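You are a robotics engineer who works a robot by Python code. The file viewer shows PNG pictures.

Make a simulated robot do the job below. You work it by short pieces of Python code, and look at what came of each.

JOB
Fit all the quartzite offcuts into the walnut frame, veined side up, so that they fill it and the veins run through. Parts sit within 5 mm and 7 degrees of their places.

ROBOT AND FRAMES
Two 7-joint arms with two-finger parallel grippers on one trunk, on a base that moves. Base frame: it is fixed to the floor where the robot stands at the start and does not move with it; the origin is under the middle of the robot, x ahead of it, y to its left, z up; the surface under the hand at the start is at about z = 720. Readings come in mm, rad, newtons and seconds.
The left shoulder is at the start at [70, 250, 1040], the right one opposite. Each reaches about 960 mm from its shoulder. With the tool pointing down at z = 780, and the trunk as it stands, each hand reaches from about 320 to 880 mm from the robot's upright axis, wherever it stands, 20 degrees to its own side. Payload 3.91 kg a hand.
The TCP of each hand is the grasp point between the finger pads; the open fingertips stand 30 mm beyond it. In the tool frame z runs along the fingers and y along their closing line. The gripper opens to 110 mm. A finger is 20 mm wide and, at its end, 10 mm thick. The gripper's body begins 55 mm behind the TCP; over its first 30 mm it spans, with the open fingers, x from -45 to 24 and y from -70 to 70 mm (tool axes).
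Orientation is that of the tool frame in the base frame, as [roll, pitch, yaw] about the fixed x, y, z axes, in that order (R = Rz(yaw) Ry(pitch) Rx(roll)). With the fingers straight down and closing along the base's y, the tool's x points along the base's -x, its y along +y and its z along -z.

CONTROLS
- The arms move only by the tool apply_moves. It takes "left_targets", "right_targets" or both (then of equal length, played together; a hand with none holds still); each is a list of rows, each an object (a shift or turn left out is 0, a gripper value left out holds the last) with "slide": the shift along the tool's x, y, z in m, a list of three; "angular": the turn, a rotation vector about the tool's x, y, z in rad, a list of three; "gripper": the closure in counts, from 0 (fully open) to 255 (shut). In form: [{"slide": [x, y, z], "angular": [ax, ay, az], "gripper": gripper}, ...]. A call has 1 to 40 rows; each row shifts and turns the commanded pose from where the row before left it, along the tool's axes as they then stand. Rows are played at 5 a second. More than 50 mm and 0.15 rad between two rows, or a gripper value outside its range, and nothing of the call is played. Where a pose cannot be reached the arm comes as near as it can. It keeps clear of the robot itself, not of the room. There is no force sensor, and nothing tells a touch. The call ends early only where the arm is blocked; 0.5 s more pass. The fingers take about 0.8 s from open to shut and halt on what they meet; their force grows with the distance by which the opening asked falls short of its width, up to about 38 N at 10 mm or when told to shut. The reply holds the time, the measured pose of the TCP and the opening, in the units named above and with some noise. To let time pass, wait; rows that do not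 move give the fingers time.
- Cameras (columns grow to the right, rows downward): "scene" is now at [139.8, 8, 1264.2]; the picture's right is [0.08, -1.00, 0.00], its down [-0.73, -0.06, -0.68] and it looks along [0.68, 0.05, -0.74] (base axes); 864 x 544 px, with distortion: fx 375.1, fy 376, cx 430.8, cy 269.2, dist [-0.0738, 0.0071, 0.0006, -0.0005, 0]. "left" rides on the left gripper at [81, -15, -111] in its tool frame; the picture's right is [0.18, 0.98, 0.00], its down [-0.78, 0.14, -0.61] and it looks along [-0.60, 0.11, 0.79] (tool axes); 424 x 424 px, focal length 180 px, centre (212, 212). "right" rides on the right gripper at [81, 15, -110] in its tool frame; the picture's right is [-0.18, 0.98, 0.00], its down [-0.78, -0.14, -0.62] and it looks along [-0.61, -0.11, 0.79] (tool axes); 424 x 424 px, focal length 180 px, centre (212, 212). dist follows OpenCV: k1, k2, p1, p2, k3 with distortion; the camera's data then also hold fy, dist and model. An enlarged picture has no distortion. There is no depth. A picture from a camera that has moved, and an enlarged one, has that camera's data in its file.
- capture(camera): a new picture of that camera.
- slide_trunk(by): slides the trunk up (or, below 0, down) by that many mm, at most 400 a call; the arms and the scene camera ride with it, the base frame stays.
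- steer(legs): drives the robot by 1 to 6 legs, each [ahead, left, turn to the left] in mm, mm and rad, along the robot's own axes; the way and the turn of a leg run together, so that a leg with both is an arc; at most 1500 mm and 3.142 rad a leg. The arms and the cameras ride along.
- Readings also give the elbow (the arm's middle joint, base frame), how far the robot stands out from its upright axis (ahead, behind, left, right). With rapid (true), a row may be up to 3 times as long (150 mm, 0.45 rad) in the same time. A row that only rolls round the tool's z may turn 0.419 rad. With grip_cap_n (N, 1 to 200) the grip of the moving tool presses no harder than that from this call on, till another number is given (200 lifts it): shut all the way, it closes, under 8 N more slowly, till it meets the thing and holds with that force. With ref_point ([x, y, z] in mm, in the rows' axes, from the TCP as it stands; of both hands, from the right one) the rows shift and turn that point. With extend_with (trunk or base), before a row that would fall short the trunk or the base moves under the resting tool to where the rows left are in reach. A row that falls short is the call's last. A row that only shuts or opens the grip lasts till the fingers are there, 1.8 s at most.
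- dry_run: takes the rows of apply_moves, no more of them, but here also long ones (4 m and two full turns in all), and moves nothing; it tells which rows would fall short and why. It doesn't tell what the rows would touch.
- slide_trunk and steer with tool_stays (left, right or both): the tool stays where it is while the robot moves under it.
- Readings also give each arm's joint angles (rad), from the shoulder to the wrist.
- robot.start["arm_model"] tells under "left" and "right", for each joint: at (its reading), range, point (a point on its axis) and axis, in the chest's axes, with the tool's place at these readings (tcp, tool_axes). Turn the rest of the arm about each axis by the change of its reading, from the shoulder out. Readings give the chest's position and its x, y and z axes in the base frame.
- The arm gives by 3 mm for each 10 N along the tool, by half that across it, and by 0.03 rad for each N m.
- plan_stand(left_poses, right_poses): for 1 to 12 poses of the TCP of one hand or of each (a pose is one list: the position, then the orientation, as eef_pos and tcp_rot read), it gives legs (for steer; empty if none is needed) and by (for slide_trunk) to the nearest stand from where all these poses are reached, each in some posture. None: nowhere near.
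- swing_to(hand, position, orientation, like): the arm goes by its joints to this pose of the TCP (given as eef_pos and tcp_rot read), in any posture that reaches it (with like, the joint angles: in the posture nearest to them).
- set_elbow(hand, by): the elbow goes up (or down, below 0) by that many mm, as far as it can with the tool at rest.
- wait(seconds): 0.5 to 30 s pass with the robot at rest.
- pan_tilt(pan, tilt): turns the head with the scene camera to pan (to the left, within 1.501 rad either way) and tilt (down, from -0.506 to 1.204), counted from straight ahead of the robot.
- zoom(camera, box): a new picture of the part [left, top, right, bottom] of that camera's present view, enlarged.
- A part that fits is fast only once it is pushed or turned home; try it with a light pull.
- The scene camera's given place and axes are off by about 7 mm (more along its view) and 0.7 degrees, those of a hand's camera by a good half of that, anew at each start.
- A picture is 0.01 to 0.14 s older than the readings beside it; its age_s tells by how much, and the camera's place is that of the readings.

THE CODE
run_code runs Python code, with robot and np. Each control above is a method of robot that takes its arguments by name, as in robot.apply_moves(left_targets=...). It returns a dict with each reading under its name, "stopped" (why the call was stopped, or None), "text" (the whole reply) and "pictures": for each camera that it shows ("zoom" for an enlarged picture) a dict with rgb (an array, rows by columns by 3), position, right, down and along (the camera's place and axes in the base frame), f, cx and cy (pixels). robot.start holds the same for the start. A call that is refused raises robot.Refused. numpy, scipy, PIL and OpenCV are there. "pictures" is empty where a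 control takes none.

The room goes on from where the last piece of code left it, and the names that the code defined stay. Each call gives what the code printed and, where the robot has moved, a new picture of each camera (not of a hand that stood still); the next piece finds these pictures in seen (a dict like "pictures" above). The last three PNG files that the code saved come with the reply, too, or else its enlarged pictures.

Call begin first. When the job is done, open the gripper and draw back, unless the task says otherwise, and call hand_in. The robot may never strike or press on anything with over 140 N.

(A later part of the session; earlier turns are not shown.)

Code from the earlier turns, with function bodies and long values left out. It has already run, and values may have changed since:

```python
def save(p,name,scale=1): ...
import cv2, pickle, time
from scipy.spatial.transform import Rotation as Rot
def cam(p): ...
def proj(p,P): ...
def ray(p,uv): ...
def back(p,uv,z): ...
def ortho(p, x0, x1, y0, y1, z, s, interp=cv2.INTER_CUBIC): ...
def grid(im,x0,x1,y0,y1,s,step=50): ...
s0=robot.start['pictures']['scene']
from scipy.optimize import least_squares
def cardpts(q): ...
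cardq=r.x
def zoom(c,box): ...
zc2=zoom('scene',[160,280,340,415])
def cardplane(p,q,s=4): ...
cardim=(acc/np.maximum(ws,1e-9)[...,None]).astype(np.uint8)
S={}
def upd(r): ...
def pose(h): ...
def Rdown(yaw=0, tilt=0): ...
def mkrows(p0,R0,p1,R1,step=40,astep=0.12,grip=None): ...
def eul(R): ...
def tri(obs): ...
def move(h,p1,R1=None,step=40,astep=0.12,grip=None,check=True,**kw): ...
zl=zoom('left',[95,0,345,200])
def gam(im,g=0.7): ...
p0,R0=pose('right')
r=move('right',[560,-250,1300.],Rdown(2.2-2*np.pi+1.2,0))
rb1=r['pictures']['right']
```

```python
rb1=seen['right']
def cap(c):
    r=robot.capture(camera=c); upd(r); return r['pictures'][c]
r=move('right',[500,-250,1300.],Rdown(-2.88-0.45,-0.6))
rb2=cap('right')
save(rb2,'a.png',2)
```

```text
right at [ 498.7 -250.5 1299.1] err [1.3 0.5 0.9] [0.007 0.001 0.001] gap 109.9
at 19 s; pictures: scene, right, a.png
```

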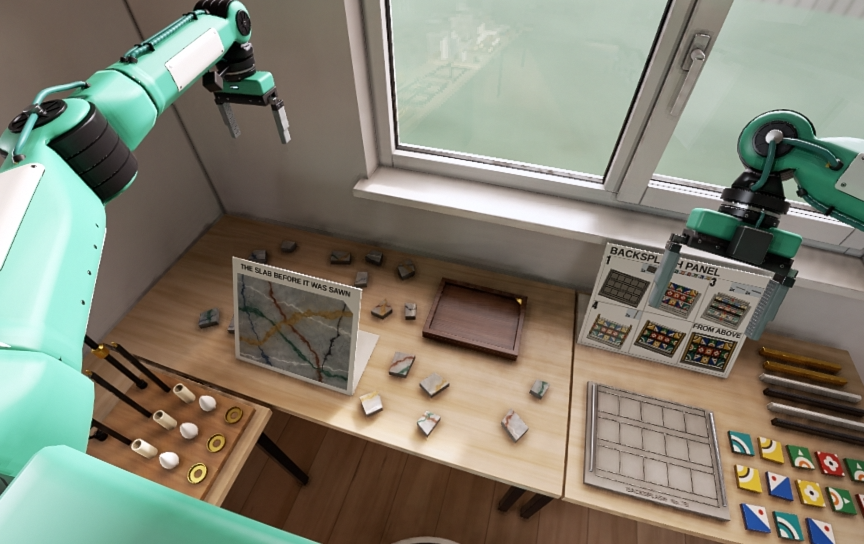

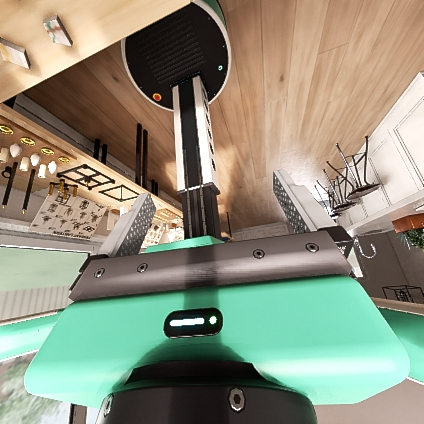

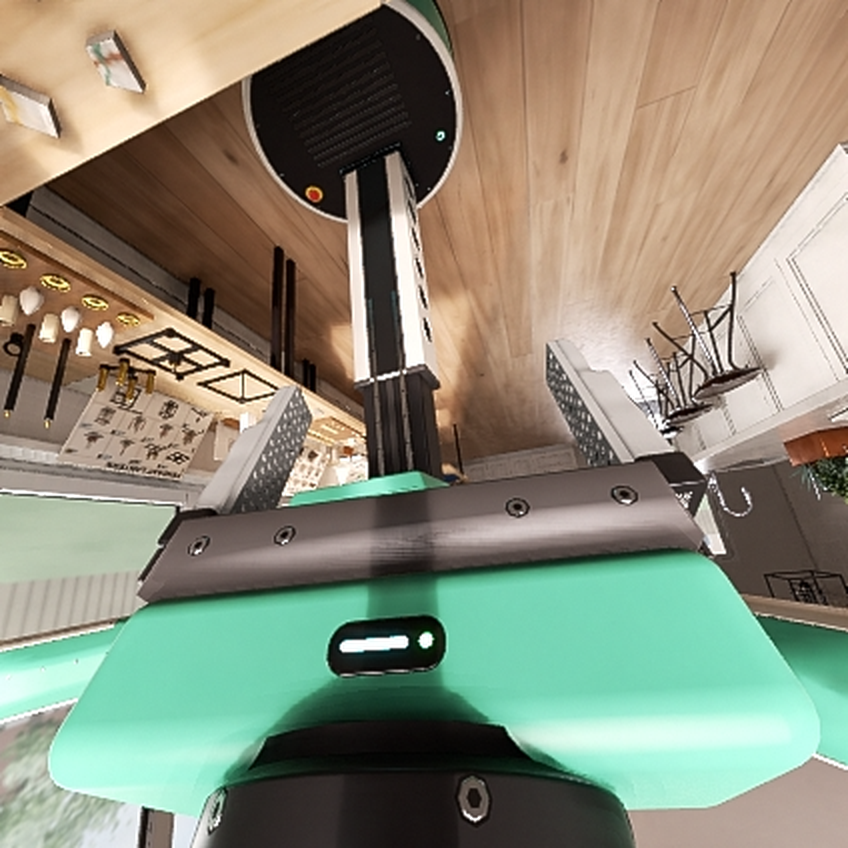

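```python
print('leg feet',back(s0,np.array([[500,470],[528,472],[245,478],[110,450],[770,490]]),0))
print('estop',tri([(rb1,(143,190)),(rb2,(157,97))]))
print('led',tri([(rb1,(200,194)),(rb2,(220,68))]))
zb=np.mean([tri([(rb1,(143,190)),(rb2,(157,97))])[2],tri([(rb1,(200,194)),(rb2,(220,68))])[2]])
colb=back(rb2,np.array([[172,87],[199,76]]),zb);print('column front',colb)
def backx(p,uv,x):
    c,d=ray(p,np.array(uv,float)); t=(x-c[0])/d[...,0]
    return c+d*t[...,None]
print('sleeve top',backx(rb2,[[178,192],[214,185]],colb[:,0].mean()))
for x in (-50,0,50,100): print('chest bottom',x,backx(rb2,[[150,245],[215,236]],x))
print(back(rb2,np.array([[122,50],[231,50],[175,109]]),zb))
r=move('right',[480,-250,1250.],Rdown(-2.88-0.55,-1.25))
rb3=cap('right')
save(rb3,'a.png',2)
```

```text
leg feet [[ 4.71755545e+02 -1.82728991e+02  0.00000000e+00]
 [ 4.71486608e+02 -2.70093096e+02  0.00000000e+00]
 [ 3.75236354e+02  6.06724955e+02  0.00000000e+00]
 [ 3.98034998e+02  1.10332707e+03  0.00000000e+00]
 [ 4.46246241e+02 -1.04458042e+03 -2.27373675e-13]]
estop [  2.18463067 145.15655284 420.57401474]
led [  37.32172734 -220.09614913  471.82291153]
column front [[  30.59267131   32.79353117  446.19846313]
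 [  25.26553107 -113.40793325  446.19846313]]
sleeve top [[  27.92910119   31.32317192 1027.7250895 ]
 [  27.92910119 -122.55106724 1037.60693499]]
chest bottom -50 [[ -50.          225.8506451  1206.12736223]
 [ -50.          -79.43209677 1215.5733339 ]]
chest bottom 0 [[   0.          187.58407902 1216.53364565]
 [   0.          -95.03476219 1225.27835737]]
chest bottom 50 [[  50.          149.31751294 1226.93992908]
 [  50.         -110.63742761 1234.98338084]]
chest bottom 100 [[ 100.          111.05094686 1237.34621251]
 [ 100.         -126.24009303 1244.6884043 ]]
[[ 247.67176611  136.06875051  446.19846313]
 [  69.93317103 -284.33900372  446.19846313]
 [ -87.52125894   85.01137963  446.19846313]]
right at [ 481.4 -251.2 1249.1] err [-1.4  1.2  0.9] [-0.006  0.004  0.   ] gap 109.9
at 21 s; pictures: scene, right, a.png
```

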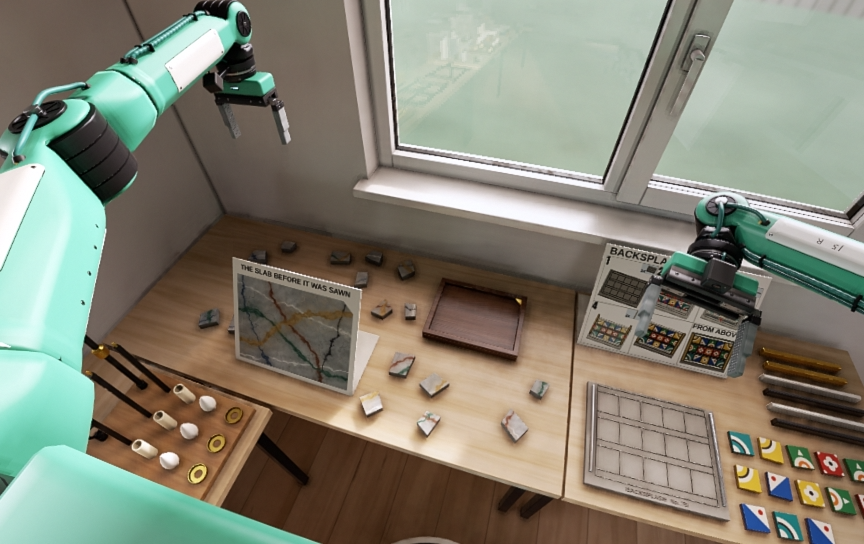

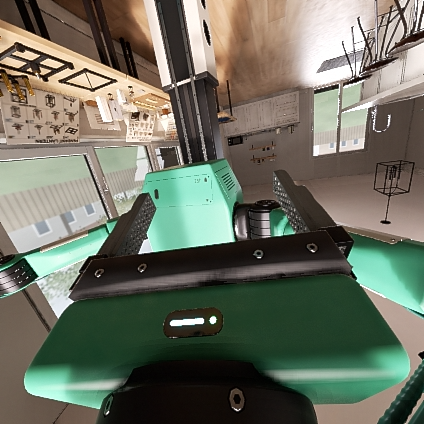

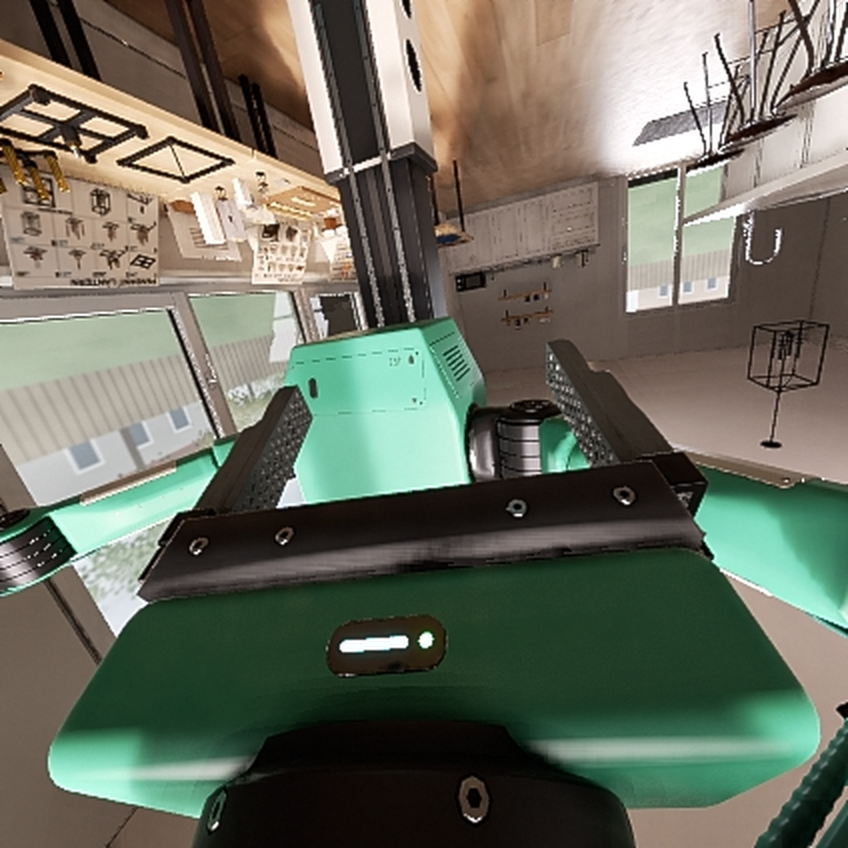

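```python
r=move('right',[560,-250,1300.],Rdown(-2.88,0))
r=move('right',[560,-330,1350.],Rdown(-0.8,0))
AM=robot.start['arm_model']
def fk(h,q,chest=None,caxes=None):
    m=AM[h]; 
    if chest is None: chest=np.array(S['chest position']); caxes=np.array(S['chest axes']).T
    R=np.eye(3);t=np.zeros(3);pts=[];axs=[];Ts=[]
    for i in range(7):
        a=np.array(m['axis'][i]);a=a/np.linalg.norm(a);p=np.array(m['point'][i])
        pts.append(R@p+t);axs.append(R@a)
        Ri=Rot.from_rotvec(a*(q[i]-m['at'][i])).as_matrix()
        t=R@(p-Ri@p)+t;R=R@Ri
    tcp=R@np.array(m['tcp'])+t;Rt=R@np.array(m['tool_axes']).T
    return caxes@tcp+chest,caxes@Rt,np.array(pts)@caxes.T+chest,np.array(axs)@caxes.T
for h in('left','right'):
    t,R,pts,axs=fk(h,S[h+'_joint angles']); print(t,pose(h)[0],Rot.from_matrix(R@pose(h)[1].T).as_rotvec());print(np.round(pts),S[h+'_elbow'])
```

```text
right at [ 562.  -248.8 1301.2] err [-2.  -1.2 -1.2] [ 0.003 -0.001  0.001] gap 109.9
right at [ 557.6 -329.  1349.7] err [ 2.4 -1.   0.3] [ 0.002 -0.004 -0.005] gap 109.9
[ 755.69105954  543.3215403  1305.66014468] [ 759.1  545.2 1302.1] [-0.00200537 -0.00629739 -0.00129194]
[[  71.  174. 1441.]
 [  71.  250. 1441.]
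 [ 163.  328. 1446.]
 [ 389.  493. 1461.]
 [ 505.  523. 1472.]
 [ 755.  543. 1496.]
 [ 755.  543. 1441.]] [387.1, 493.0, 1461.2]
[ 554.49806176 -328.80639609 1352.96495229] [ 557.6 -329.  1349.7] [ 0.00172761 -0.00387101 -0.00184826]
[[  71. -174. 1440.]
 [  71. -250. 1440.]
 [ 132. -353. 1452.]
 [ 291. -582. 1483.]
 [ 385. -510. 1504.]
 [ 555. -329. 1543.]
 [ 554. -329. 1488.]] [286.1, -583.8, 1486.2]
at 27 s; pictures: scene, right
```

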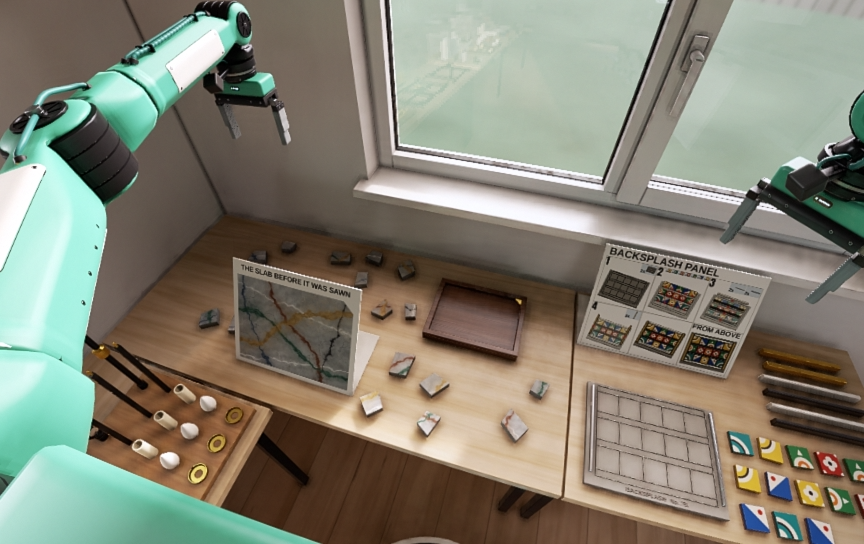

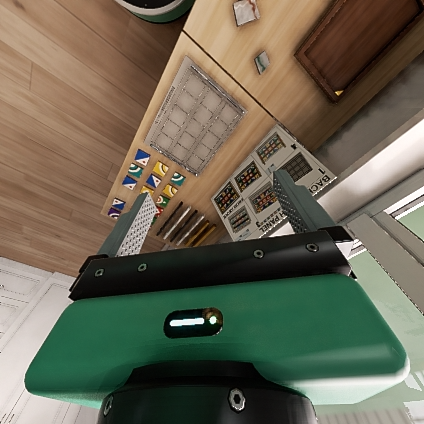

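```python
for i in range(6):
    r=robot.capture(camera='left'); p=r['pictures']['left']
    print(list(r.keys()) if i==0 else '', p['position'],p['along'],p['right'],r.get('left_eef_pos'),r.get('left_tcp_rot'))
for i in range(6):
    r=robot.wait(seconds=0.5); print(r['left_eef_pos'],r['left_tcp_rot'],r['left_joint angles'],r['chest position'],r['robot x, y, heading'])
```

```text
['stopped', 'text', 'taken', 'pictures'] [ 678.1  530.3 1412.2] [ 0.606   0.1111 -0.7877] [-0.1774  0.9842  0.0023] None None
 [ 678.1  530.3 1412.2] [ 0.606   0.1111 -0.7877] [-0.1774  0.9842  0.0023] None None
 [ 678.1  530.3 1412.2] [ 0.606   0.1111 -0.7877] [-0.1774  0.9842  0.0023] None None
 [ 678.1  530.3 1412.2] [ 0.606   0.1111 -0.7877] [-0.1774  0.9842  0.0023] None None
 [ 678.1  530.3 1412.2] [ 0.606   0.1111 -0.7877] [-0.1774  0.9842  0.0023] None None
 [ 678.1  530.3 1412.2] [ 0.606   0.1111 -0.7877] [-0.1774  0.9842  0.0023] None None
[759.2, 545.1, 1302.1] [3.138, 0.0, 3.14] [1.63, 0.703, -1.511, 0.623, 1.517, -1.66, -0.082] [5.6, 1.0, 1440.2] [1.3, 0.4, -0.002]
[759.2, 545.3, 1302.1] [3.138, 0.0, 3.14] [1.632, 0.703, -1.511, 0.623, 1.517, -1.66, -0.084] [5.6, 1.1, 1440.2] [1.3, 0.4, -0.002]
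[759.2, 545.3, 1302.1] [3.138, 0.0, 3.14] [1.632, 0.703, -1.511, 0.623, 1.517, -1.66, -0.084] [5.6, 1.1, 1440.2] [1.3, 0.4, -0.002]
[759.2, 545.3, 1302.1] [3.138, 0.0, 3.14] [1.632, 0.703, -1.511, 0.623, 1.517, -1.66, -0.084] [5.6, 1.1, 1440.2] [1.3, 0.4, -0.002]
[759.2, 545.3, 1302.1] [3.138, 0.0, 3.14] [1.632, 0.703, -1.511, 0.623, 1.517, -1.66, -0.084] [5.6, 1.1, 1440.2] [1.3, 0.4, -0.002]
[759.2, 545.3, 1302.1] [3.138, 0.0, 3.14] [1.632, 0.703, -1.511, 0.623, 1.517, -1.66, -0.084] [5.6, 1.1, 1440.2] [1.3, 0.4, -0.002]
at 31 s; pictures: scene
```

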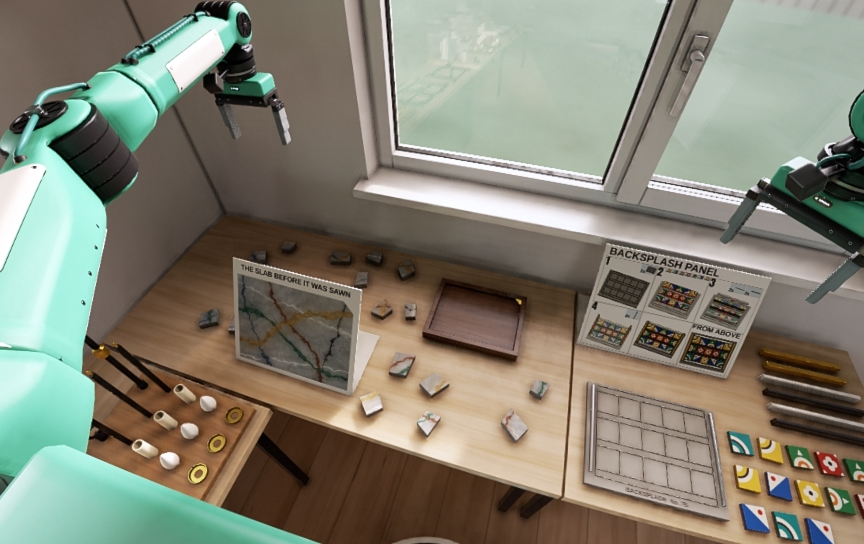

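```python
def cardcloud(q,z0=720):
    C=cardpts(q); C[:,2]+=z0-720
    a,b=np.meshgrid(np.linspace(0,1,40),np.linspace(0,1,32))
    return (C[3]+a[...,None]*(C[2]-C[3])+b[...,None]*(C[0]-C[3])).reshape(-1,3)
CARD=cardcloud(cardq)
def segd(P,a,b):
    d=b-a;t=np.clip((P-a)@d/(d@d),0,1);return np.linalg.norm(P-(a+t[:,None]*d),axis=1).min()
def boxd(Q,lo,hi):
    return np.linalg.norm(np.maximum(0,np.maximum(np.array(lo)-Q,Q-np.array(hi))),axis=1).min()
def clear(h,q=None,chest=None,caxes=None,P=None):
    if q is None: q=S[h+'_joint angles']
    if P is None: P=CARD
    t,R,pts,axs=fk(h,q,chest,caxes)
    Q=(P-t)@R
    sg=-1 if h=='left' else 1
    return dict(upper=round(segd(P,pts[1],pts[3])-75),fore=round(min(segd(P,pts[3],pts[4])-65,segd(P,pts[4],pts[5])-60)),wrist=round(segd(P,pts[5],t-R[:,2]*110)-60),
       hand=round(min(boxd(Q,[-45,-105,-125],[35,105,-55]),boxd(Q,[-15,-75,-55],[15,75,30]),boxd(Q,[30,15*sg-35,-160],[115,15*sg+35,-90]))))
r=move('left',[600,150,1300.],Rdown(0))
r=upd(robot.slide_trunk(by=-220)); print(r['text']); print(clear('left'))
upd(robot.pan_tilt(pan=0.08,tilt=0.822));
```

```text
left at [ 599.8  149.  1299.5] err [0.2 1.  0.5] [-0.006  0.002  0.002] gap 110.0
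time: 36.4
left_eef_pos: [600.7, 149.5, 1081.1]
left_tcp_rot: [-3.14, 0.005, 3.141]
left_finger_gap: 110.0
left_joint angles: [1.628, 0.625, -1.51, 1.709, 1.625, -1.653, 1.087]
left_elbow: [407.0, 464.3, 1243.8]
right_eef_pos: [557.4, -329.6, 1131.1]
right_tcp_rot: [-3.137, -0.002, 2.343]
right_finger_gap: 109.9
right_joint angles: [1.782, 1.026, -1.574, 1.833, -1.419, 1.716, -1.527]
right_elbow: [291.3, -583.2, 1267.5]
trunk travel left (down, up): [-655.0, 285.0]
robot x, y, heading: [1.3, 0.4, -0.002]
stands out: [652.0, 290.0, 539.0, 656.0]
chest position: [4.2, -1.0, 1220.0]
chest axes: [[1.0, 0.0, -0.0038], [0.0, 1.0, 0.0006], [0.0038, -0.0006, 1.0]]
head pan, tilt: [0.248, 0.82]
{'upper': 278, 'fore': 241, 'wrist': 213, 'hand': 121}
at 37 s; pictures: scene, right, left
```

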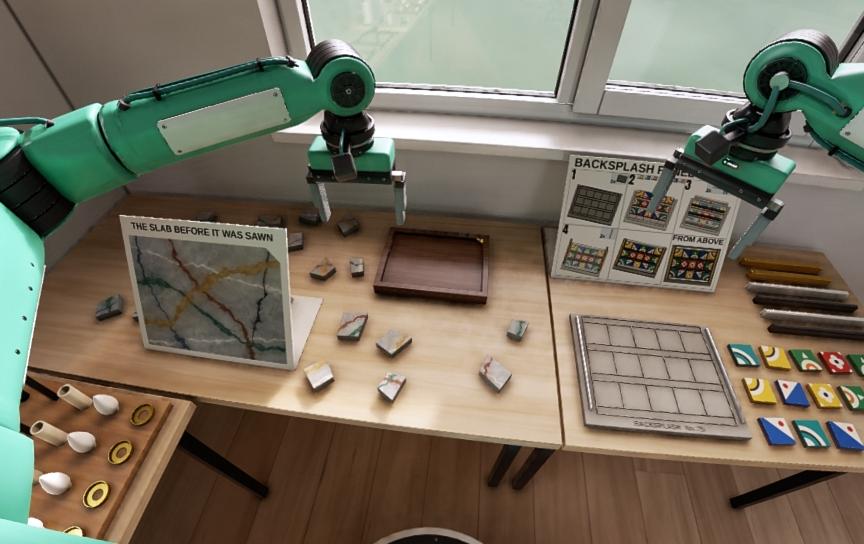

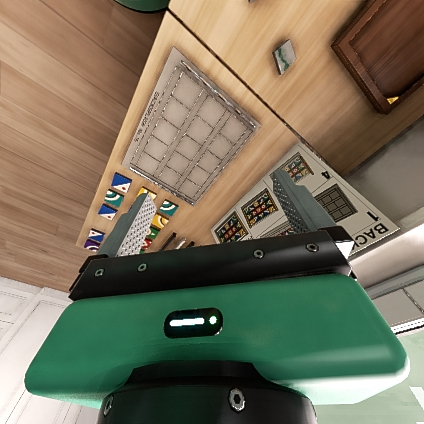

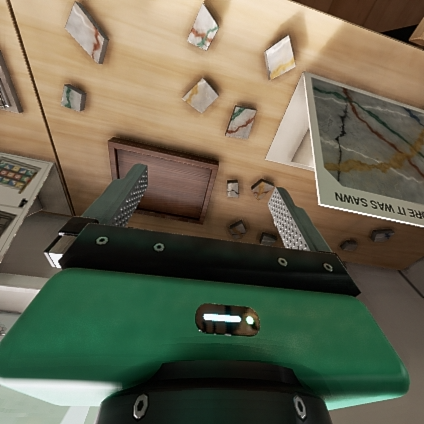

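```python
LAST={}
def look(c,P,rad,base=None):
    p=base if base is not None else cap(c)
    P=np.array(P,float)
    pts=P+np.array([[np.cos(a)*rad,np.sin(a)*rad,0] for a in np.linspace(0,6.28,12)])
    uv=proj(p,pts); lo=uv.min(0);hi=uv.max(0)
    H,W=p['rgb'].shape[:2]
    ce=(lo+hi)/2; half=max((hi-lo)[1]/2,(hi-lo)[0]/2*H/W,H/12); hw=half*W/H
    ce[0]=np.clip(ce[0],hw,W-hw);ce[1]=np.clip(ce[1],half,H-half)
    z=dict(zoom(c,[max(0,ce[0]-hw),max(0,ce[1]-half),min(W,ce[0]+hw),min(H,ce[1]+half)]))
    z['cam']=c
    if c!='scene': z['tcp']=pose(c); z['gap']=S[c+'_finger_gap']
    return z
def settle(): return upd(robot.wait(seconds=0.5))
PC0={'A':(608,222),'B':(571,122),'C':(484,264),'D':(468,110),'E':(513,-95),'F':(625,-150)}
cal=[]
def calshot(names):
    settle(); b=cap('left')
    for n in names:
        P=np.array([*PC0[n],752.]); uv=proj(b,P)
        if 20<uv[0]<404 and 15<uv[1]<235:
            z=look('left',P,42,b); z['name']=n; z['pid']=len(calp); cal.append(z)
    calp.append(pose('left')); print(clear('left'))
calp=[]
calshot('ABCDEF')
move('left',[580,110,900.],Rdown(0)); calshot('ABCDEF')
ims=[ortho(z,PC0[z['name']][0]-45,PC0[z['name']][0]+45,PC0[z['name']][1]-45,PC0[z['name']][1]+45,752,3.5) for z in cal]
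def mont(ims,n):
    h=max(i.shape[0] for i in ims);w=max(i.shape[1] for i in ims)
    M=np.zeros((h*((len(ims)+n-1)//n),w*n,3),np.uint8)
    for k,i in enumerate(ims): M[k//n*h:k//n*h+i.shape[0],k%n*w:k%n*w+i.shape[1]]=i
    return M
save(mont(ims,4),'a.png')
```

```text
{'upper': 278, 'fore': 241, 'wrist': 212, 'hand': 121}
left at [579.3 110.7 897.7] err [ 0.7 -0.7  2.3] [-0.001 -0.002 -0.001] gap 110.0
{'upper': 210, 'fore': 133, 'wrist': 160, 'hand': 104}
at 41 s; pictures: scene, left, a.png
```

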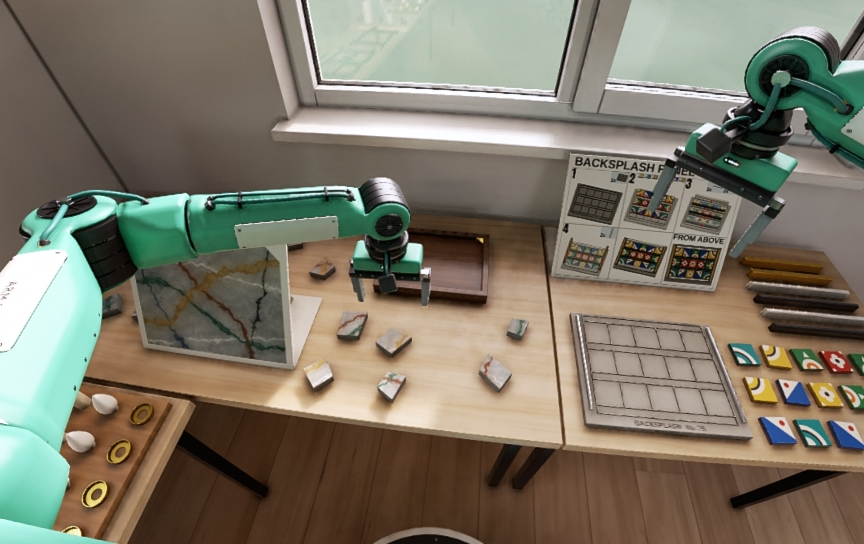

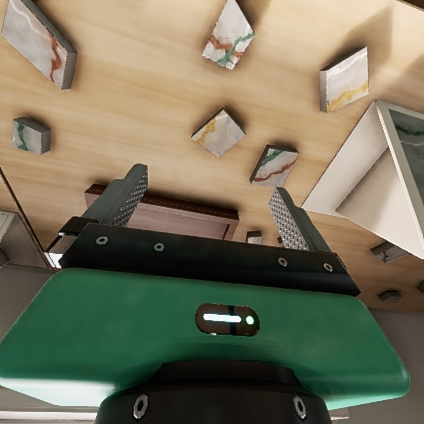

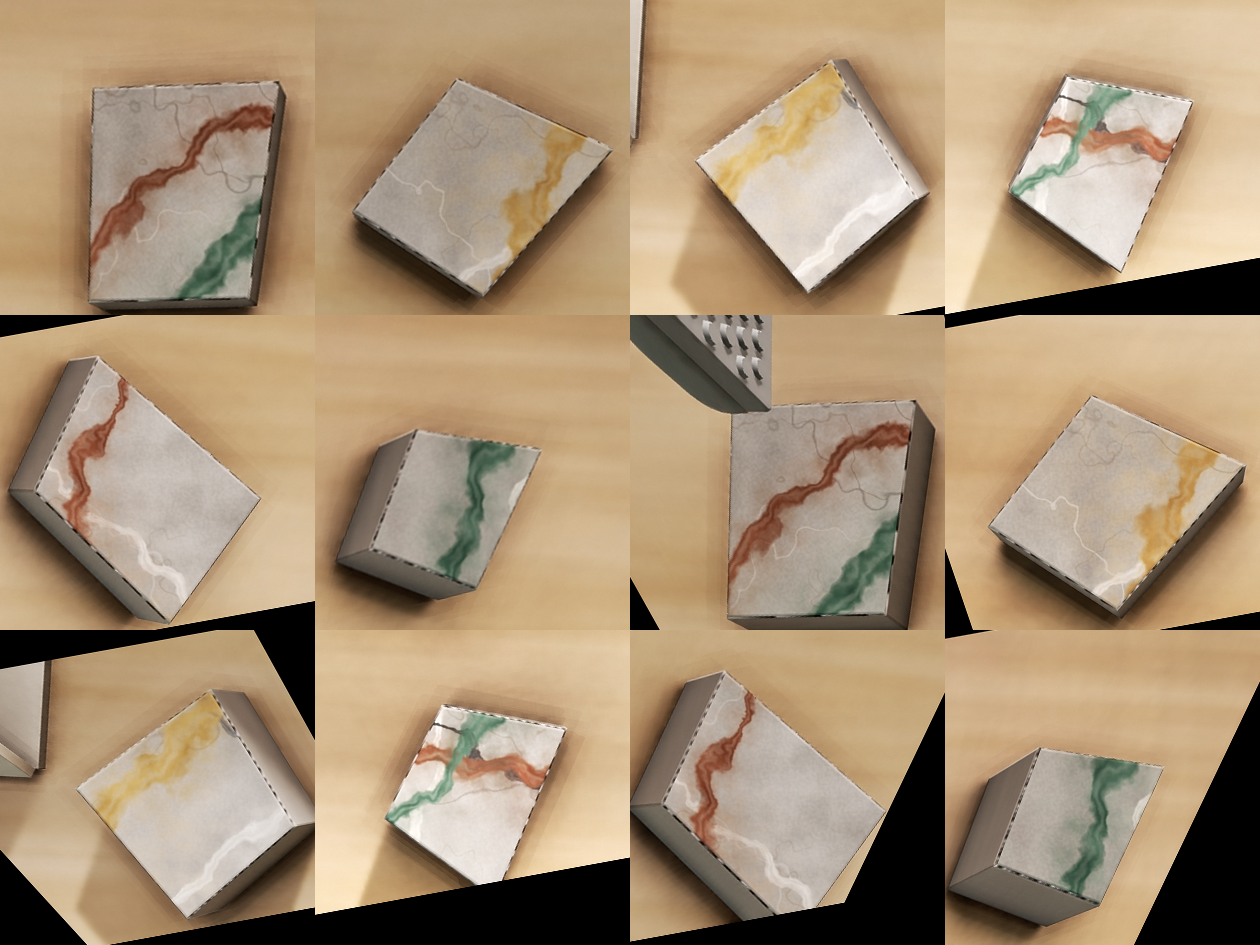

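```python
PC0={'A':(605,218),'B':(570,118),'C':(484,262),'D':(468,108),'E':(513,-98),'F':(625,-152)}
def calshot(names):
    settle(); b=cap('left')
    for n in names:
        P=np.array([*PC0[n],740.]); uv=proj(b,P)
        if 20<uv[0]<404 and 15<uv[1]<235:
            z=look('left',P,45,b); z['name']=n; z['pid']=len(calp); cal.append(z)
    calp.append(pose('left')); print(clear('left'))
for P,yaw,tilt in [([570,118,830],0,0),([560,100,850],0.9,0),([560,60,900],1.4,0),([560,110,850],-0.8,0),([540,100,900],-1.5,0),([520,90,900],0,0.4),([520,100,830],0,0)]:
    try:
        move('left',P,Rdown(yaw,tilt)); calshot('ABCDEF')
    except RuntimeError as e: print(e)
print(len(cal))
```

```text
left at [572.  119.4 832.8] err [-2.  -1.4 -2.8] [-0.001 -0.004 -0.001] gap 110.0
{'upper': 200, 'fore': 106, 'wrist': 146, 'hand': 96}
left at [559.8  98.7 849. ] err [0.2 1.3 1. ] [-0.005  0.     0.   ] gap 110.0
{'upper': 195, 'fore': 122, 'wrist': 172, 'hand': 150}
left at [557.6  61.5 901.2] err [ 2.4 -1.5 -1.2] [0.003 0.004 0.   ] gap 110.0
{'upper': 184, 'fore': 140, 'wrist': 215, 'hand': 223}
left at [561.6 109.9 847.6] err [-1.6  0.1  2.4] [ 0.005  0.001 -0.001] gap 110.0
{'upper': 205, 'fore': 120, 'wrist': 160, 'hand': 112}
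left at [539.8 101.4 902.5] err [ 0.2 -1.4 -2.5] [ 0.    -0.001 -0.   ] gap 110.0
{'upper': 222, 'fore': 157, 'wrist': 185, 'hand': 136}
left at [521.1  88.4 898.5] err [-1.1  1.6  1.5] [0.003 0.002 0.003] gap 110.0
{'upper': 198, 'fore': 127, 'wrist': 185, 'hand': 131}
left at [518.3 101.8 830.1] err [ 1.7 -1.8 -0.1] [-0.005 -0.002  0.004] gap 110.0
{'upper': 204, 'fore': 137, 'wrist': 178, 'hand': 119}
40
at 58 s; pictures: scene, left, 133_zoom.png, 134_zoom.png, 135_zoom.png
```

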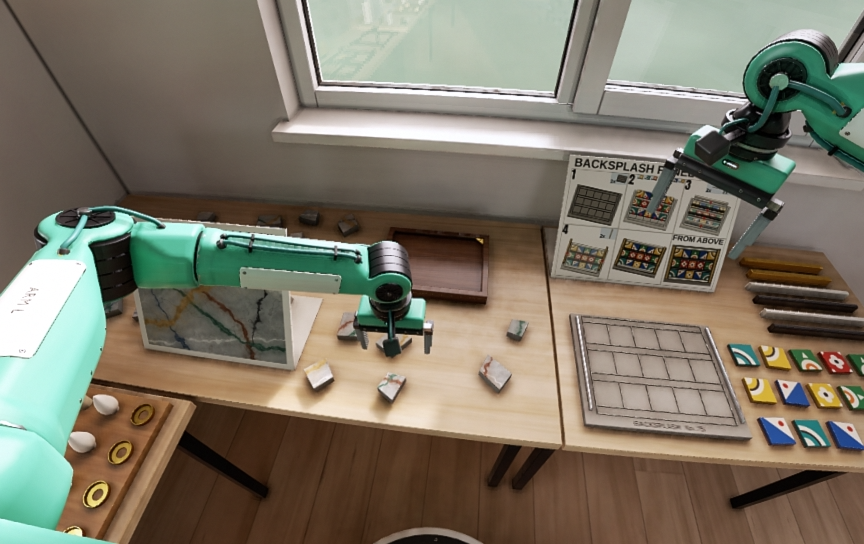

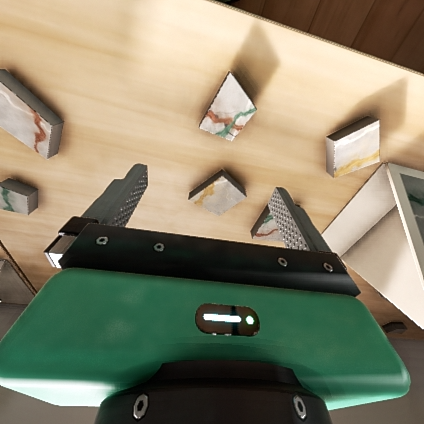

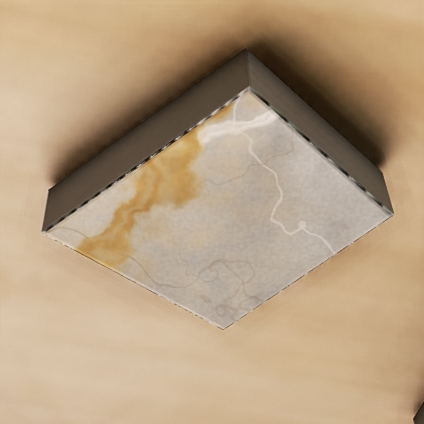

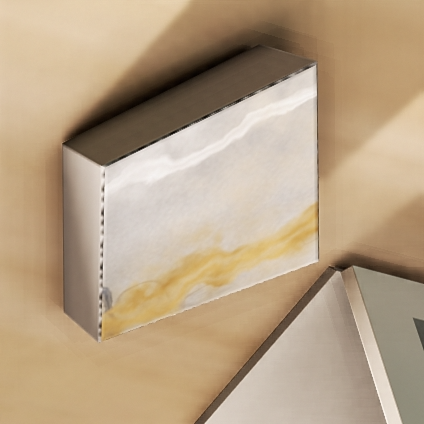

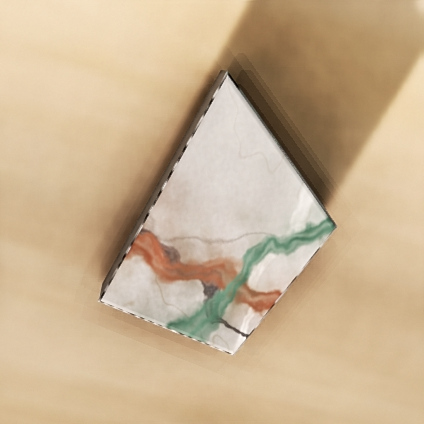

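```python
move('left',[560,100,950],Rdown(0))
# reference
im2,_=cardplane(zc2,cardq)
def lg(im): return np.log(im.astype(np.float32)+8)
def feat(im,s,mask=None,lo=0.3,hi=4.0):
    L=lg(im)
    F=np.stack([L.mean(2),1.5*(L[...,0]-L[...,1]),1.0*(L[...,2]-(L[...,0]+L[...,1])/2)],-1)
    if mask is None: mask=np.ones(im.shape[:2],np.float32)
    m=mask.astype(np.float32)
    def nb(sig): return cv2.GaussianBlur(F*m[...,None],(0,0),sig)/(cv2.GaussianBlur(m,(0,0),sig)[...,None]+1e-6)
    return ((nb(lo*s)-nb(hi*s))*m[...,None]).astype(np.float32)
sift=cv2.SIFT_create(contrastThreshold=0.01)
def siftm(a,b,ma=None,mb=None):
    cl=cv2.createCLAHE(3,(4,4))
    k1,d1=sift.detectAndCompute(cl.apply(cv2.cvtColor(a,cv2.COLOR_RGB2GRAY)),ma);k2,d2=sift.detectAndCompute(cl.apply(cv2.cvtColor(b,cv2.COLOR_RGB2GRAY)),mb)
    ms=[m for m,n in cv2.BFMatcher().knnMatch(d1,d2,k=2) if m.distance<0.8*n.distance]
    return np.float32([k1[m.queryIdx].pt for m in ms]),np.float32([k2[m.trainIdx].pt for m in ms])
a,b=siftm(zc2['rgb'],cardim);H,inl=cv2.findHomography(a,b,cv2.RANSAC,2.5);print(inl.sum(),len(a))
w2=cv2.warpPerspective(zc2['rgb'],H,(cardim.shape[1],cardim.shape[0]),flags=cv2.INTER_CUBIC)
m=np.zeros(cardim.shape[:2],np.float32); m[:225,330:545]=1; m[:205,1040:1210]=1; m=cv2.GaussianBlur(m,(0,0),4)
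ok=(m<0.01).astype(np.float32); ok[:170]=0
g=(cv2.GaussianBlur(cardim*ok[...,None],(0,0),25)+1e-3)/(cv2.GaussianBlur(w2*ok[...,None],(0,0),25)+1e-3)
full=np.clip(cardim*(1-m[...,None])+w2*g*m[...,None],0,255).astype(np.uint8)
# corners of the picture
from scipy.ndimage import map_coordinates
def edge(img,p0,p1,w=6,n=60):
    p0=np.array(p0,float);p1=np.array(p1,float);d=(p1-p0)/np.linalg.norm(p1-p0);nn=np.array([-d[1],d[0]])
    t=np.linspace(0.08,0.92,n);o=np.arange(-w,w+.01,.25)
    P=p0+t[:,None,None]*(p1-p0)+o[None,:,None]*nn
    v=map_coordinates(img,[P[...,1],P[...,0]],order=1);gr=np.abs(np.gradient(v,axis=1))
    from scipy.ndimage import gaussian_filter1d
    gr=gaussian_filter1d(gr,3,axis=1)
    off=o[gr.argmax(1)]
    f=least_squares(lambda c:c[0]+c[1]*t-off,[np.median(off),0],loss='soft_l1',f_scale=0.3).x
    return p0+f[0]*nn,p1+(f[0]+f[1])*nn
def isect(l1,l2):
    a,b=l1;c,d=l2;t=np.linalg.solve(np.array([b-a,c-d]).T,c-a);return a+t[0]*(b-a)
G=full.mean(2)
c0=[(56,160),(1308,162),(1421,274),(1421,1179),(58,1179)]
Ls=[edge(G,c0[i],c0[(i+1)%5]) for i in range(5)]
cs=np.array([isect(Ls[i-1],Ls[i]) for i in range(5)]);tr=isect(Ls[0],Ls[2]);print(cs,tr)
refc=np.array([cs[0],tr,cs[3],cs[4]])
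save(np.zeros((8,8,3),np.uint8),'a.png')
```

```text
left at [558.9  99.4 949.4] err [1.1 0.6 0.6] [ 0.004  0.001 -0.005] gap 110.0
699 878
[[  55.23344831  158.95406464]
 [1306.63777476  161.25005112]
 [1420.69362585  273.42571705]
 [1420.87969913 1178.37191854]
 [  57.84367436 1179.04046319]] [1420.67060353  161.45927034]
at 60 s; pictures: scene, left, a.png
```

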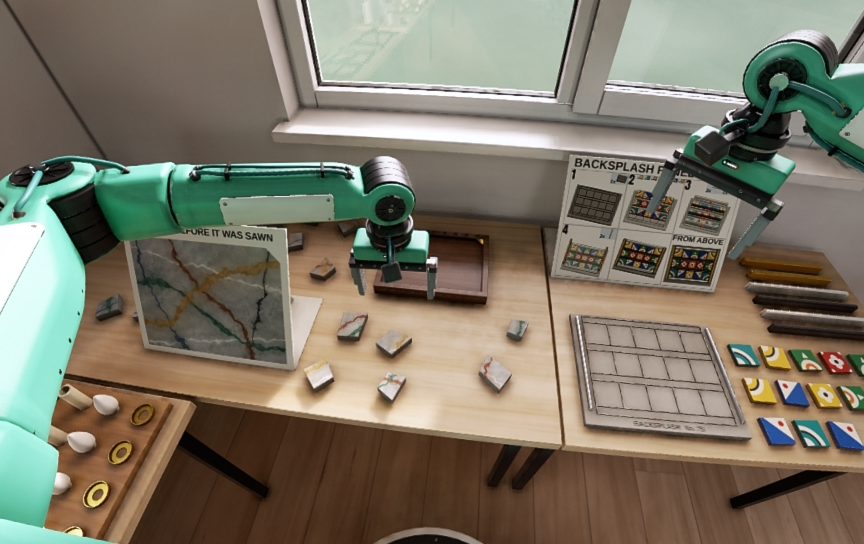

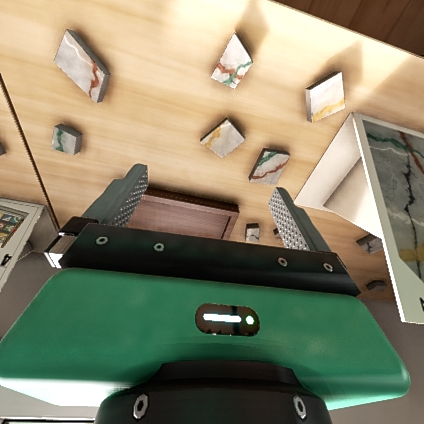

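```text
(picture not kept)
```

```python
SW,SH=240.,180.;RS=5;PAD=20
def mkref():
    global REF,REFM,REFF
    dst=np.float32([[PAD,PAD],[PAD+SW,PAD],[PAD+SW,PAD+SH],[PAD,PAD+SH]])*RS
    H=cv2.getPerspectiveTransform(refc.astype(np.float32),dst)
    REF=cv2.warpPerspective(full,H,(int((SW+2*PAD)*RS),int((SH+2*PAD)*RS)),flags=cv2.INTER_CUBIC)
    REFM=np.zeros(REF.shape[:2],np.uint8)
    pp=cv2.perspectiveTransform(cs[None].astype(np.float32),H)[0]
    cv2.fillPoly(REFM,[np.round(pp).astype(np.int32)],1); REFM=cv2.erode(REFM,np.ones((5,5),np.uint8))
    REFF=feat(REF,RS,REFM)
mkref()
def ab2px(ab): ab=np.asarray(ab,float); return np.stack([(PAD+SW/2-ab[...,1])*RS,(PAD+SH/2-ab[...,0])*RS],-1)
def px2ab(px): px=np.asarray(px,float); return np.stack([PAD+SH/2-px[...,1]/RS,PAD+SW/2-px[...,0]/RS],-1)
def R2(t): return np.array([[np.cos(t),-np.sin(t)],[np.sin(t),np.cos(t)]])
def brute(p,c,z,rad=15,s=2.5,scale=1.0):
    ref=cv2.resize(REF,None,fx=s/RS,fy=s/RS,interpolation=cv2.INTER_AREA); rm=cv2.resize(REFM,(ref.shape[1],ref.shape[0]),interpolation=cv2.INTER_NEAREST)
    RF=np.tanh(feat(ref,s,rm,0.4,3)/0.06).astype(np.float32)
    n=int(rad*s); u,v=np.meshgrid(np.arange(-n,n+1),np.arange(-n,n+1)); m=(u*u+v*v<=n*n).astype(np.float32)
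    src=dict(p); src['rgb']=cv2.GaussianBlur(p['rgb'],(0,0),0.7)
    res=[]
    for t in np.radians(np.arange(0,360,4)):
        xy=np.stack([-v/s,-u/s],-1)@R2(t).T*scale+np.array(c)
        mm=proj(p,np.dstack([xy,np.full(u.shape,z)])).astype(np.float32)
        T=np.tanh(feat(cv2.remap(src['rgb'],mm[...,0],mm[...,1],cv2.INTER_LINEAR),s,m,0.4,3)/0.04).astype(np.float32)
        num=cv2.matchTemplate(RF,T,cv2.TM_CCORR); den=np.sqrt(cv2.matchTemplate((RF**2).sum(2),m,cv2.TM_CCORR).clip(1e-3)*(T**2).sum())
        sc=num/np.maximum(den,0.3*den.mean()); _,mx,_,loc=cv2.minMaxLoc(sc)
        res.append((mx,t,px2ab((np.array(loc)+n+0.5)*RS/s-0.5)))
    res.sort(key=lambda r:-r[0])
    sec=[r for r in res if np.linalg.norm(r[2]-res[0][2])>6][:1]
    return res[0],sec[0][0] if sec else 0
for z in cal[:6]:
    print(z['name'],brute(z,PC0[z['name']],738,15))
save(mont([grid(ortho(z,PC0[z['name']][0]-50,PC0[z['name']][0]+50,PC0[z['name']][1]-50,PC0[z['name']][1]+50,738,4),PC0[z['name']][0]-50,PC0[z['name']][0]+50,PC0[z['name']][1]-50,PC0[z['name']][1]+50,4,20) for z in cal[:6]],3),'a.png')
```

```text
A ((0.9528344869613647, np.float64(1.53588974175501), array([-24.1, -37.3])), 0.7278037667274475)
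B ((0.8759232759475708, np.float64(0.9075712110370514), array([ 66.7, -37.7])), 0.5362483859062195)
C ((0.9285417199134827, np.float64(0.6981317007977318), array([-58.9,  92.7])), 0.6320807337760925)
D ((0.9263901710510254, np.float64(1.1868238913561442), array([-71.7, -56.9])), 0.5650520324707031)
E ((0.7966640591621399, np.float64(5.585053606381854), array([72.3, 28.7])), 0.599955141544342)
F ((0.9358859658241272, np.float64(4.328416544945937), array([-74.9, -93.7])), 0.7014808058738708)
at 60 s; pictures: a.png
```

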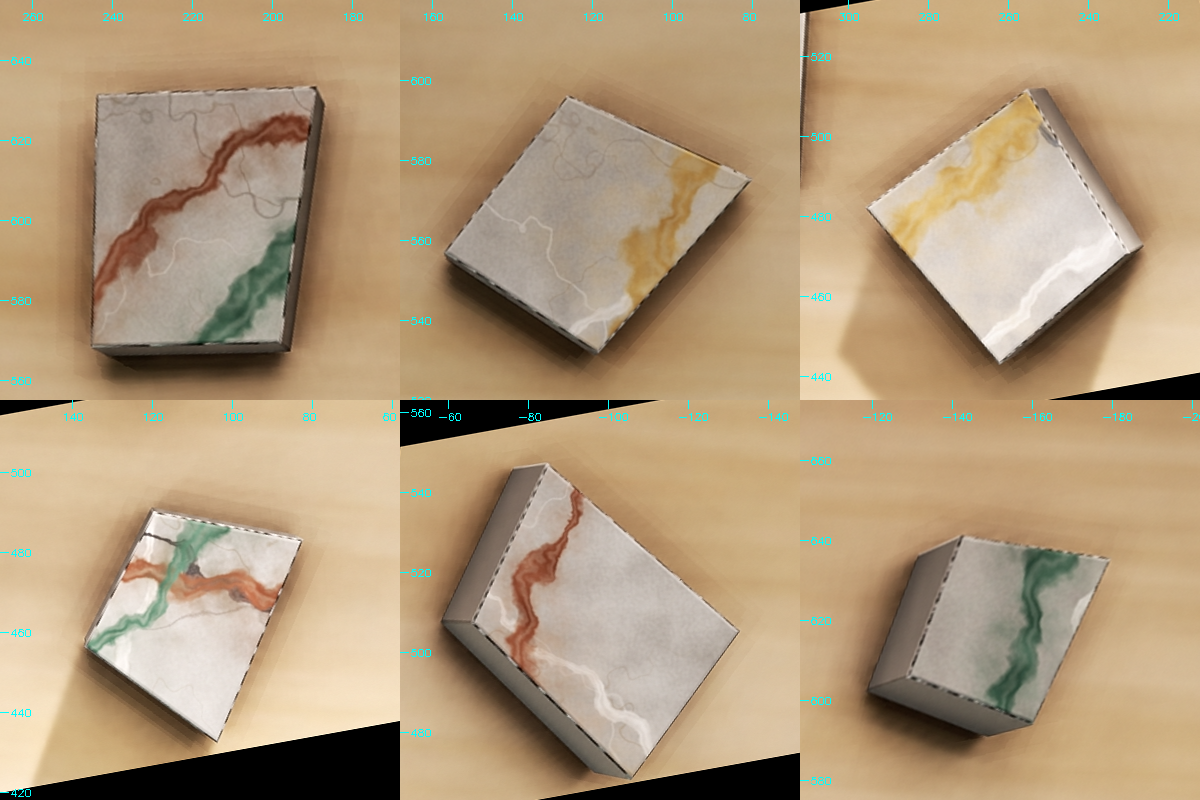

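```python
PIECE={}  # name -> dict(poly (slab ab), T=(theta, tx,ty) slab->world)
def apT(T,ab): return np.asarray(ab)@R2(T[0]).T+np.array(T[1:3])
def invT(T,xy): return (np.asarray(xy)-np.array(T[1:3]))@R2(T[0])
clicks={'A':[(97,94),(315,87),(282,341),(92,346)],'B':[(567,96),(750,181),(597,351),(444,254)],'C':[(1028,90),(1128,254),(999,364),(867,208)],
'D':[(152,509),(302,541),(217,742),(84,645)],'E':[(548,464),(739,631),(632,778),(472,622)],'F':[(962,535),(1109,560),(1031,722),(907,677)]}
for k,z in enumerate(cal[:6]):
    n=z['name'];c=np.array(PC0[n],float);q=np.array(clicks[n],float)-[k%3*400,k//3*400]
    xy=np.stack([c[0]+50-q[:,1]/4,c[1]+50-q[:,0]/4],-1)
    (sc,t,ab),_=brute(z,xy.mean(0),738,15); T=np.array([t,*(xy.mean(0)-R2(t)@ab)])
    PIECE[n]=dict(poly=invT(T,xy),T=T)
def polymask(poly,shape,org,inset=0):
    m=np.zeros(shape,np.uint8); cv2.fillPoly(m,[np.round((ab2px(poly)-org)*16).astype(np.int32)],1,shift=4)
    if inset>0: m=(cv2.distanceTransform(m,cv2.DIST_L2,5)>inset*RS).astype(np.uint8)
    return m
def roi(poly,mg=6):
    px=ab2px(poly);lo=np.maximum(np.floor(px.min(0)-mg*RS),0).astype(int);hi=np.ceil(px.max(0)+mg*RS).astype(int)
    u,v=np.meshgrid(np.arange(lo[0],hi[0]),np.arange(lo[1],hi[1]))
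    return lo,hi,px2ab(np.stack([u,v],-1))
def warp(p,f,AB):
    m=f(AB).astype(np.float32);H,W=p['rgb'].shape[:2]
    ok=(m[...,0]>1)&(m[...,0]<W-2)&(m[...,1]>1)&(m[...,1]<H-2)
    if 'occ' in p: ok&=cv2.remap(p['occ'],m[...,0],m[...,1],cv2.INTER_NEAREST)==0
    return cv2.remap(p['rgb'],m[...,0],m[...,1],cv2.INTER_CUBIC),ok
def register(p,poly,f0,mode='affine',search=8,inset=1.8,levels=(1.0,0.5,0.3),rots=(0,)):
    """f0: slab ab -> image px. returns A (2x3) so that f0(A*ab) matches, score"""
    lo,hi,AB=roi(poly);M0=polymask(poly,AB.shape[:2],lo,inset)*REFM[lo[1]:hi[1],lo[0]:hi[0]]
    ref=REF[lo[1]:hi[1],lo[0]:hi[0]];c=poly.mean(0)
    A=np.eye(2);t=np.zeros(2)
    ap=lambda ab:(ab-c)@A.T+c+t
    if search:
        n=int(search*RS/2);best=(-9,)
        Tm=np.tanh(feat(ref,RS,M0,0.5,3)/0.05)[::2,::2].astype(np.float32).copy();m2=M0[::2,::2].astype(np.float32).copy()
        u,v=np.meshgrid(lo[0]+2*np.arange(-n,Tm.shape[1]+n),lo[1]+2*np.arange(-n,Tm.shape[0]+n));AB2=px2ab(np.stack([u,v],-1))
        for ro in rots:
            im,ok=warp(p,lambda ab:f0((ab-c)@R2(ro).T+c),AB2);Fi=np.tanh(feat(im,RS/2,ok,0.5,3)/0.04).astype(np.float32)
            sc=cv2.matchTemplate(Fi,Tm,cv2.TM_CCORR)/np.sqrt(cv2.matchTemplate((Fi**2).sum(2),m2,cv2.TM_CCORR).clip(1e-3)*(Tm**2).sum())
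            _,mx,_,loc=cv2.minMaxLoc(sc)
            if mx>best[0]: best=(mx,ro,-np.array([loc[1]-n,loc[0]-n])*2/RS)
        A=R2(best[1]);t=A@best[2]
    D=AB-c
    for sig in levels:
        for it in range(6):
            im,ok=warp(p,lambda ab:f0(ap(ab)),AB);M=M0*ok
            if M.sum()<500: return None,0
            Fr=np.tanh(feat(ref,RS,M,sig,3.5)/0.15);Fi=feat(im,RS,M,sig,3.5)
            e=cv2.erode(M.astype(np.uint8),np.ones((3,3),np.uint8))>0
            g=np.clip(np.sqrt((np.arctanh(Fr[e].clip(-.9999,.9999))**2).sum()*0.15**2/((Fi[e]**2).sum()+1e-9)),0.5,3)
            Fi=np.tanh(Fi*g/0.15)
            Fm=(Fr+Fi)/2
            ga=-np.gradient(Fm,axis=0)[e]*RS;gb=-np.gradient(Fm,axis=1)[e]*RS;d=D[e][:,None,:]
            if mode=='affine': J=np.stack([ga,gb,ga*d[...,0],ga*d[...,1],gb*d[...,0],gb*d[...,1]],-1)
            elif mode=='sim': J=np.stack([ga,gb,-ga*d[...,1]+gb*d[...,0],ga*d[...,0]+gb*d[...,1]],-1)
            else: J=np.stack([ga,gb,-ga*d[...,1]+gb*d[...,0]],-1)
            r=(Fr-Fi)[e];J=J.reshape(-1,J.shape[-1]);r=r.ravel();w=1/np.sqrt(1+(r/0.15)**2)
            x=np.linalg.lstsq(J*w[:,None],r*w,rcond=None)[0]
            if mode=='affine': dA=np.eye(2)+x[2:].reshape(2,2)
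            elif mode=='sim': dA=R2(x[2])*(1+x[3])
            else: dA=R2(x[2])
            t=t+A@x[:2];A=A@dA
            if np.abs(x[:2]).max()<0.01 and np.abs(x[2:]).max()<3e-4: break
    sc=(Fr[e]*Fi[e]).sum()/np.sqrt((Fr[e]**2).sum()*(Fi[e]**2).sum())
    return np.hstack([A,(c+t-A@c)[:,None]]),float(sc)*min(1,M.sum()/M0.sum()/0.7)
def apA(A,ab): return np.asarray(ab)@A[:,:2].T+A[:,2]
def to3(xy,z): return np.concatenate([xy,np.full(xy.shape[:-1]+(1,),float(z))],-1)
t0=time.time()
for z in cal:
    P=PIECE[z['name']];f0=lambda ab:proj(z,to3(apT(P['T'],ab),738))
    A,sc=register(z,P['poly'],f0);z['sc']=sc
    if A is None: continue
    c=P['poly'].mean(0);z['ab']=c+(P['poly']-c)*0.7;z['uv']=f0(apA(A,z['ab']))
    print(z['pid'],z['name'],round(sc,2),np.round(A[:,:2].ravel(),3),np.round(R2(P['T'][0])@(apA(A,c)-c),1))
print(time.time()-t0)
```

```text
0 A 1.0 [ 1.     0.028 -0.027  1.002] [-0.   0.3]
0 B 0.98 [ 0.999  0.003 -0.003  1.   ] [0.2 0. ]
0 C 0.95 [ 1.001 -0.011  0.009  1.004] [0.2 0.2]
0 D 0.98 [ 0.995  0.016 -0.016  1.   ] [0.  0.1]
0 E 0.98 [ 0.998  0.02  -0.021  1.005] [-0.4 -0.5]
0 F 0.99 [ 1.003 -0.021  0.021  0.999] [-0.1 -0.1]
1 A 0.99 [ 1.01   0.029 -0.026  1.011] [2.2 2. ]
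1 B 0.98 [ 1.008  0.004 -0.002  1.01 ] [2.2 0.6]
1 C 0.95 [ 1.011 -0.011  0.009  1.015] [1.1 2.2]
1 D 0.98 [ 1.006  0.016 -0.016  1.011] [0.9 0.5]
1 E 0.98 [ 1.008  0.019 -0.021  1.017] [ 1.1 -2.3]
1 F 0.99 [ 1.013 -0.024  0.023  1.008] [ 2.7 -2.4]
2 A 0.62 [ 1.006  0.029 -0.024  1.004] [2.1 0. ]
2 B 0.98 [ 1.002  0.005 -0.003  1.005] [ 2.3 -0.7]
2 C 0.95 [ 1.005 -0.011  0.008  1.009] [1.8 0.1]
2 D 0.98 [ 0.999  0.017 -0.015  1.006] [ 1.6 -0.8]
3 A 0.93 [ 0.999  0.028 -0.025  1.004] [ 1.3 -1.8]
3 B 0.98 [ 1.     0.002 -0.003  1.004] [ 1.7 -2.2]
3 C 0.13 [ 1.042  0.017 -0.039  1.079] [ 3.4 -4.3]
3 D 0.98 [ 0.998  0.015 -0.016  1.005] [ 1.1 -2.2]
4 A 0.99 [ 0.999  0.025 -0.027  1.004] [ 4.3 -1.1]
4 B 0.98 [ 0.998  0.002 -0.004  0.999] [ 4.5 -1.4]
4 D 0.98 [ 0.994  0.014 -0.017  0.998] [ 4.3 -1.4]
5 A 1.0 [ 0.999  0.029 -0.028  0.998] [1.8 0.7]
5 B 0.98 [ 0.996  0.005 -0.003  0.997] [2.1 0.5]
5 D 0.98 [ 0.995  0.016 -0.017  1.   ] [1.9 0.6]
5 E 0.52 [ 0.991  0.017 -0.017  1.006] [1.4 0.3]
6 A 1.0 [ 1.004  0.026 -0.027  1.004] [4.  2.8]
6 B 0.98 [ 1.     0.002 -0.003  1.   ] [4.3 2.1]
6 D 0.98 [ 0.996  0.014 -0.014  1.002] [3.9 2. ]
6 E 0.69 [ 0.987  0.03  -0.017  0.993] [3.9 2.2]
7 B 0.98 [ 1.001e+00  1.000e-03 -1.000e-03  1.004e+00] [ 2.7 -1.2]
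7 C 0.95 [ 1.003 -0.014  0.01   1.006] [ 2.  -0.9]
7 D 0.98 [ 0.999  0.014 -0.014  1.005] [ 2.1 -1.4]
7 E 0.98 [ 1.004  0.017 -0.02   1.012] [ 2.5 -3. ]
7 F 0.99 [ 1.01  -0.024  0.026  1.004] [ 3.6 -2.8]
8 A 0.48 [ 0.992  0.021 -0.03   0.993] [2.7 0.6]
8 B 0.98 [ 0.998  0.005 -0.002  1.002] [2.8 0.4]
8 C 0.95 [ 1.002 -0.01   0.007  1.008] [2.6 1.1]
8 D 0.98 [ 0.998  0.017 -0.015  1.003] [2.4 0.5]
72.4115571975708
at 60 s; pictures: none, as the robot has not moved
```

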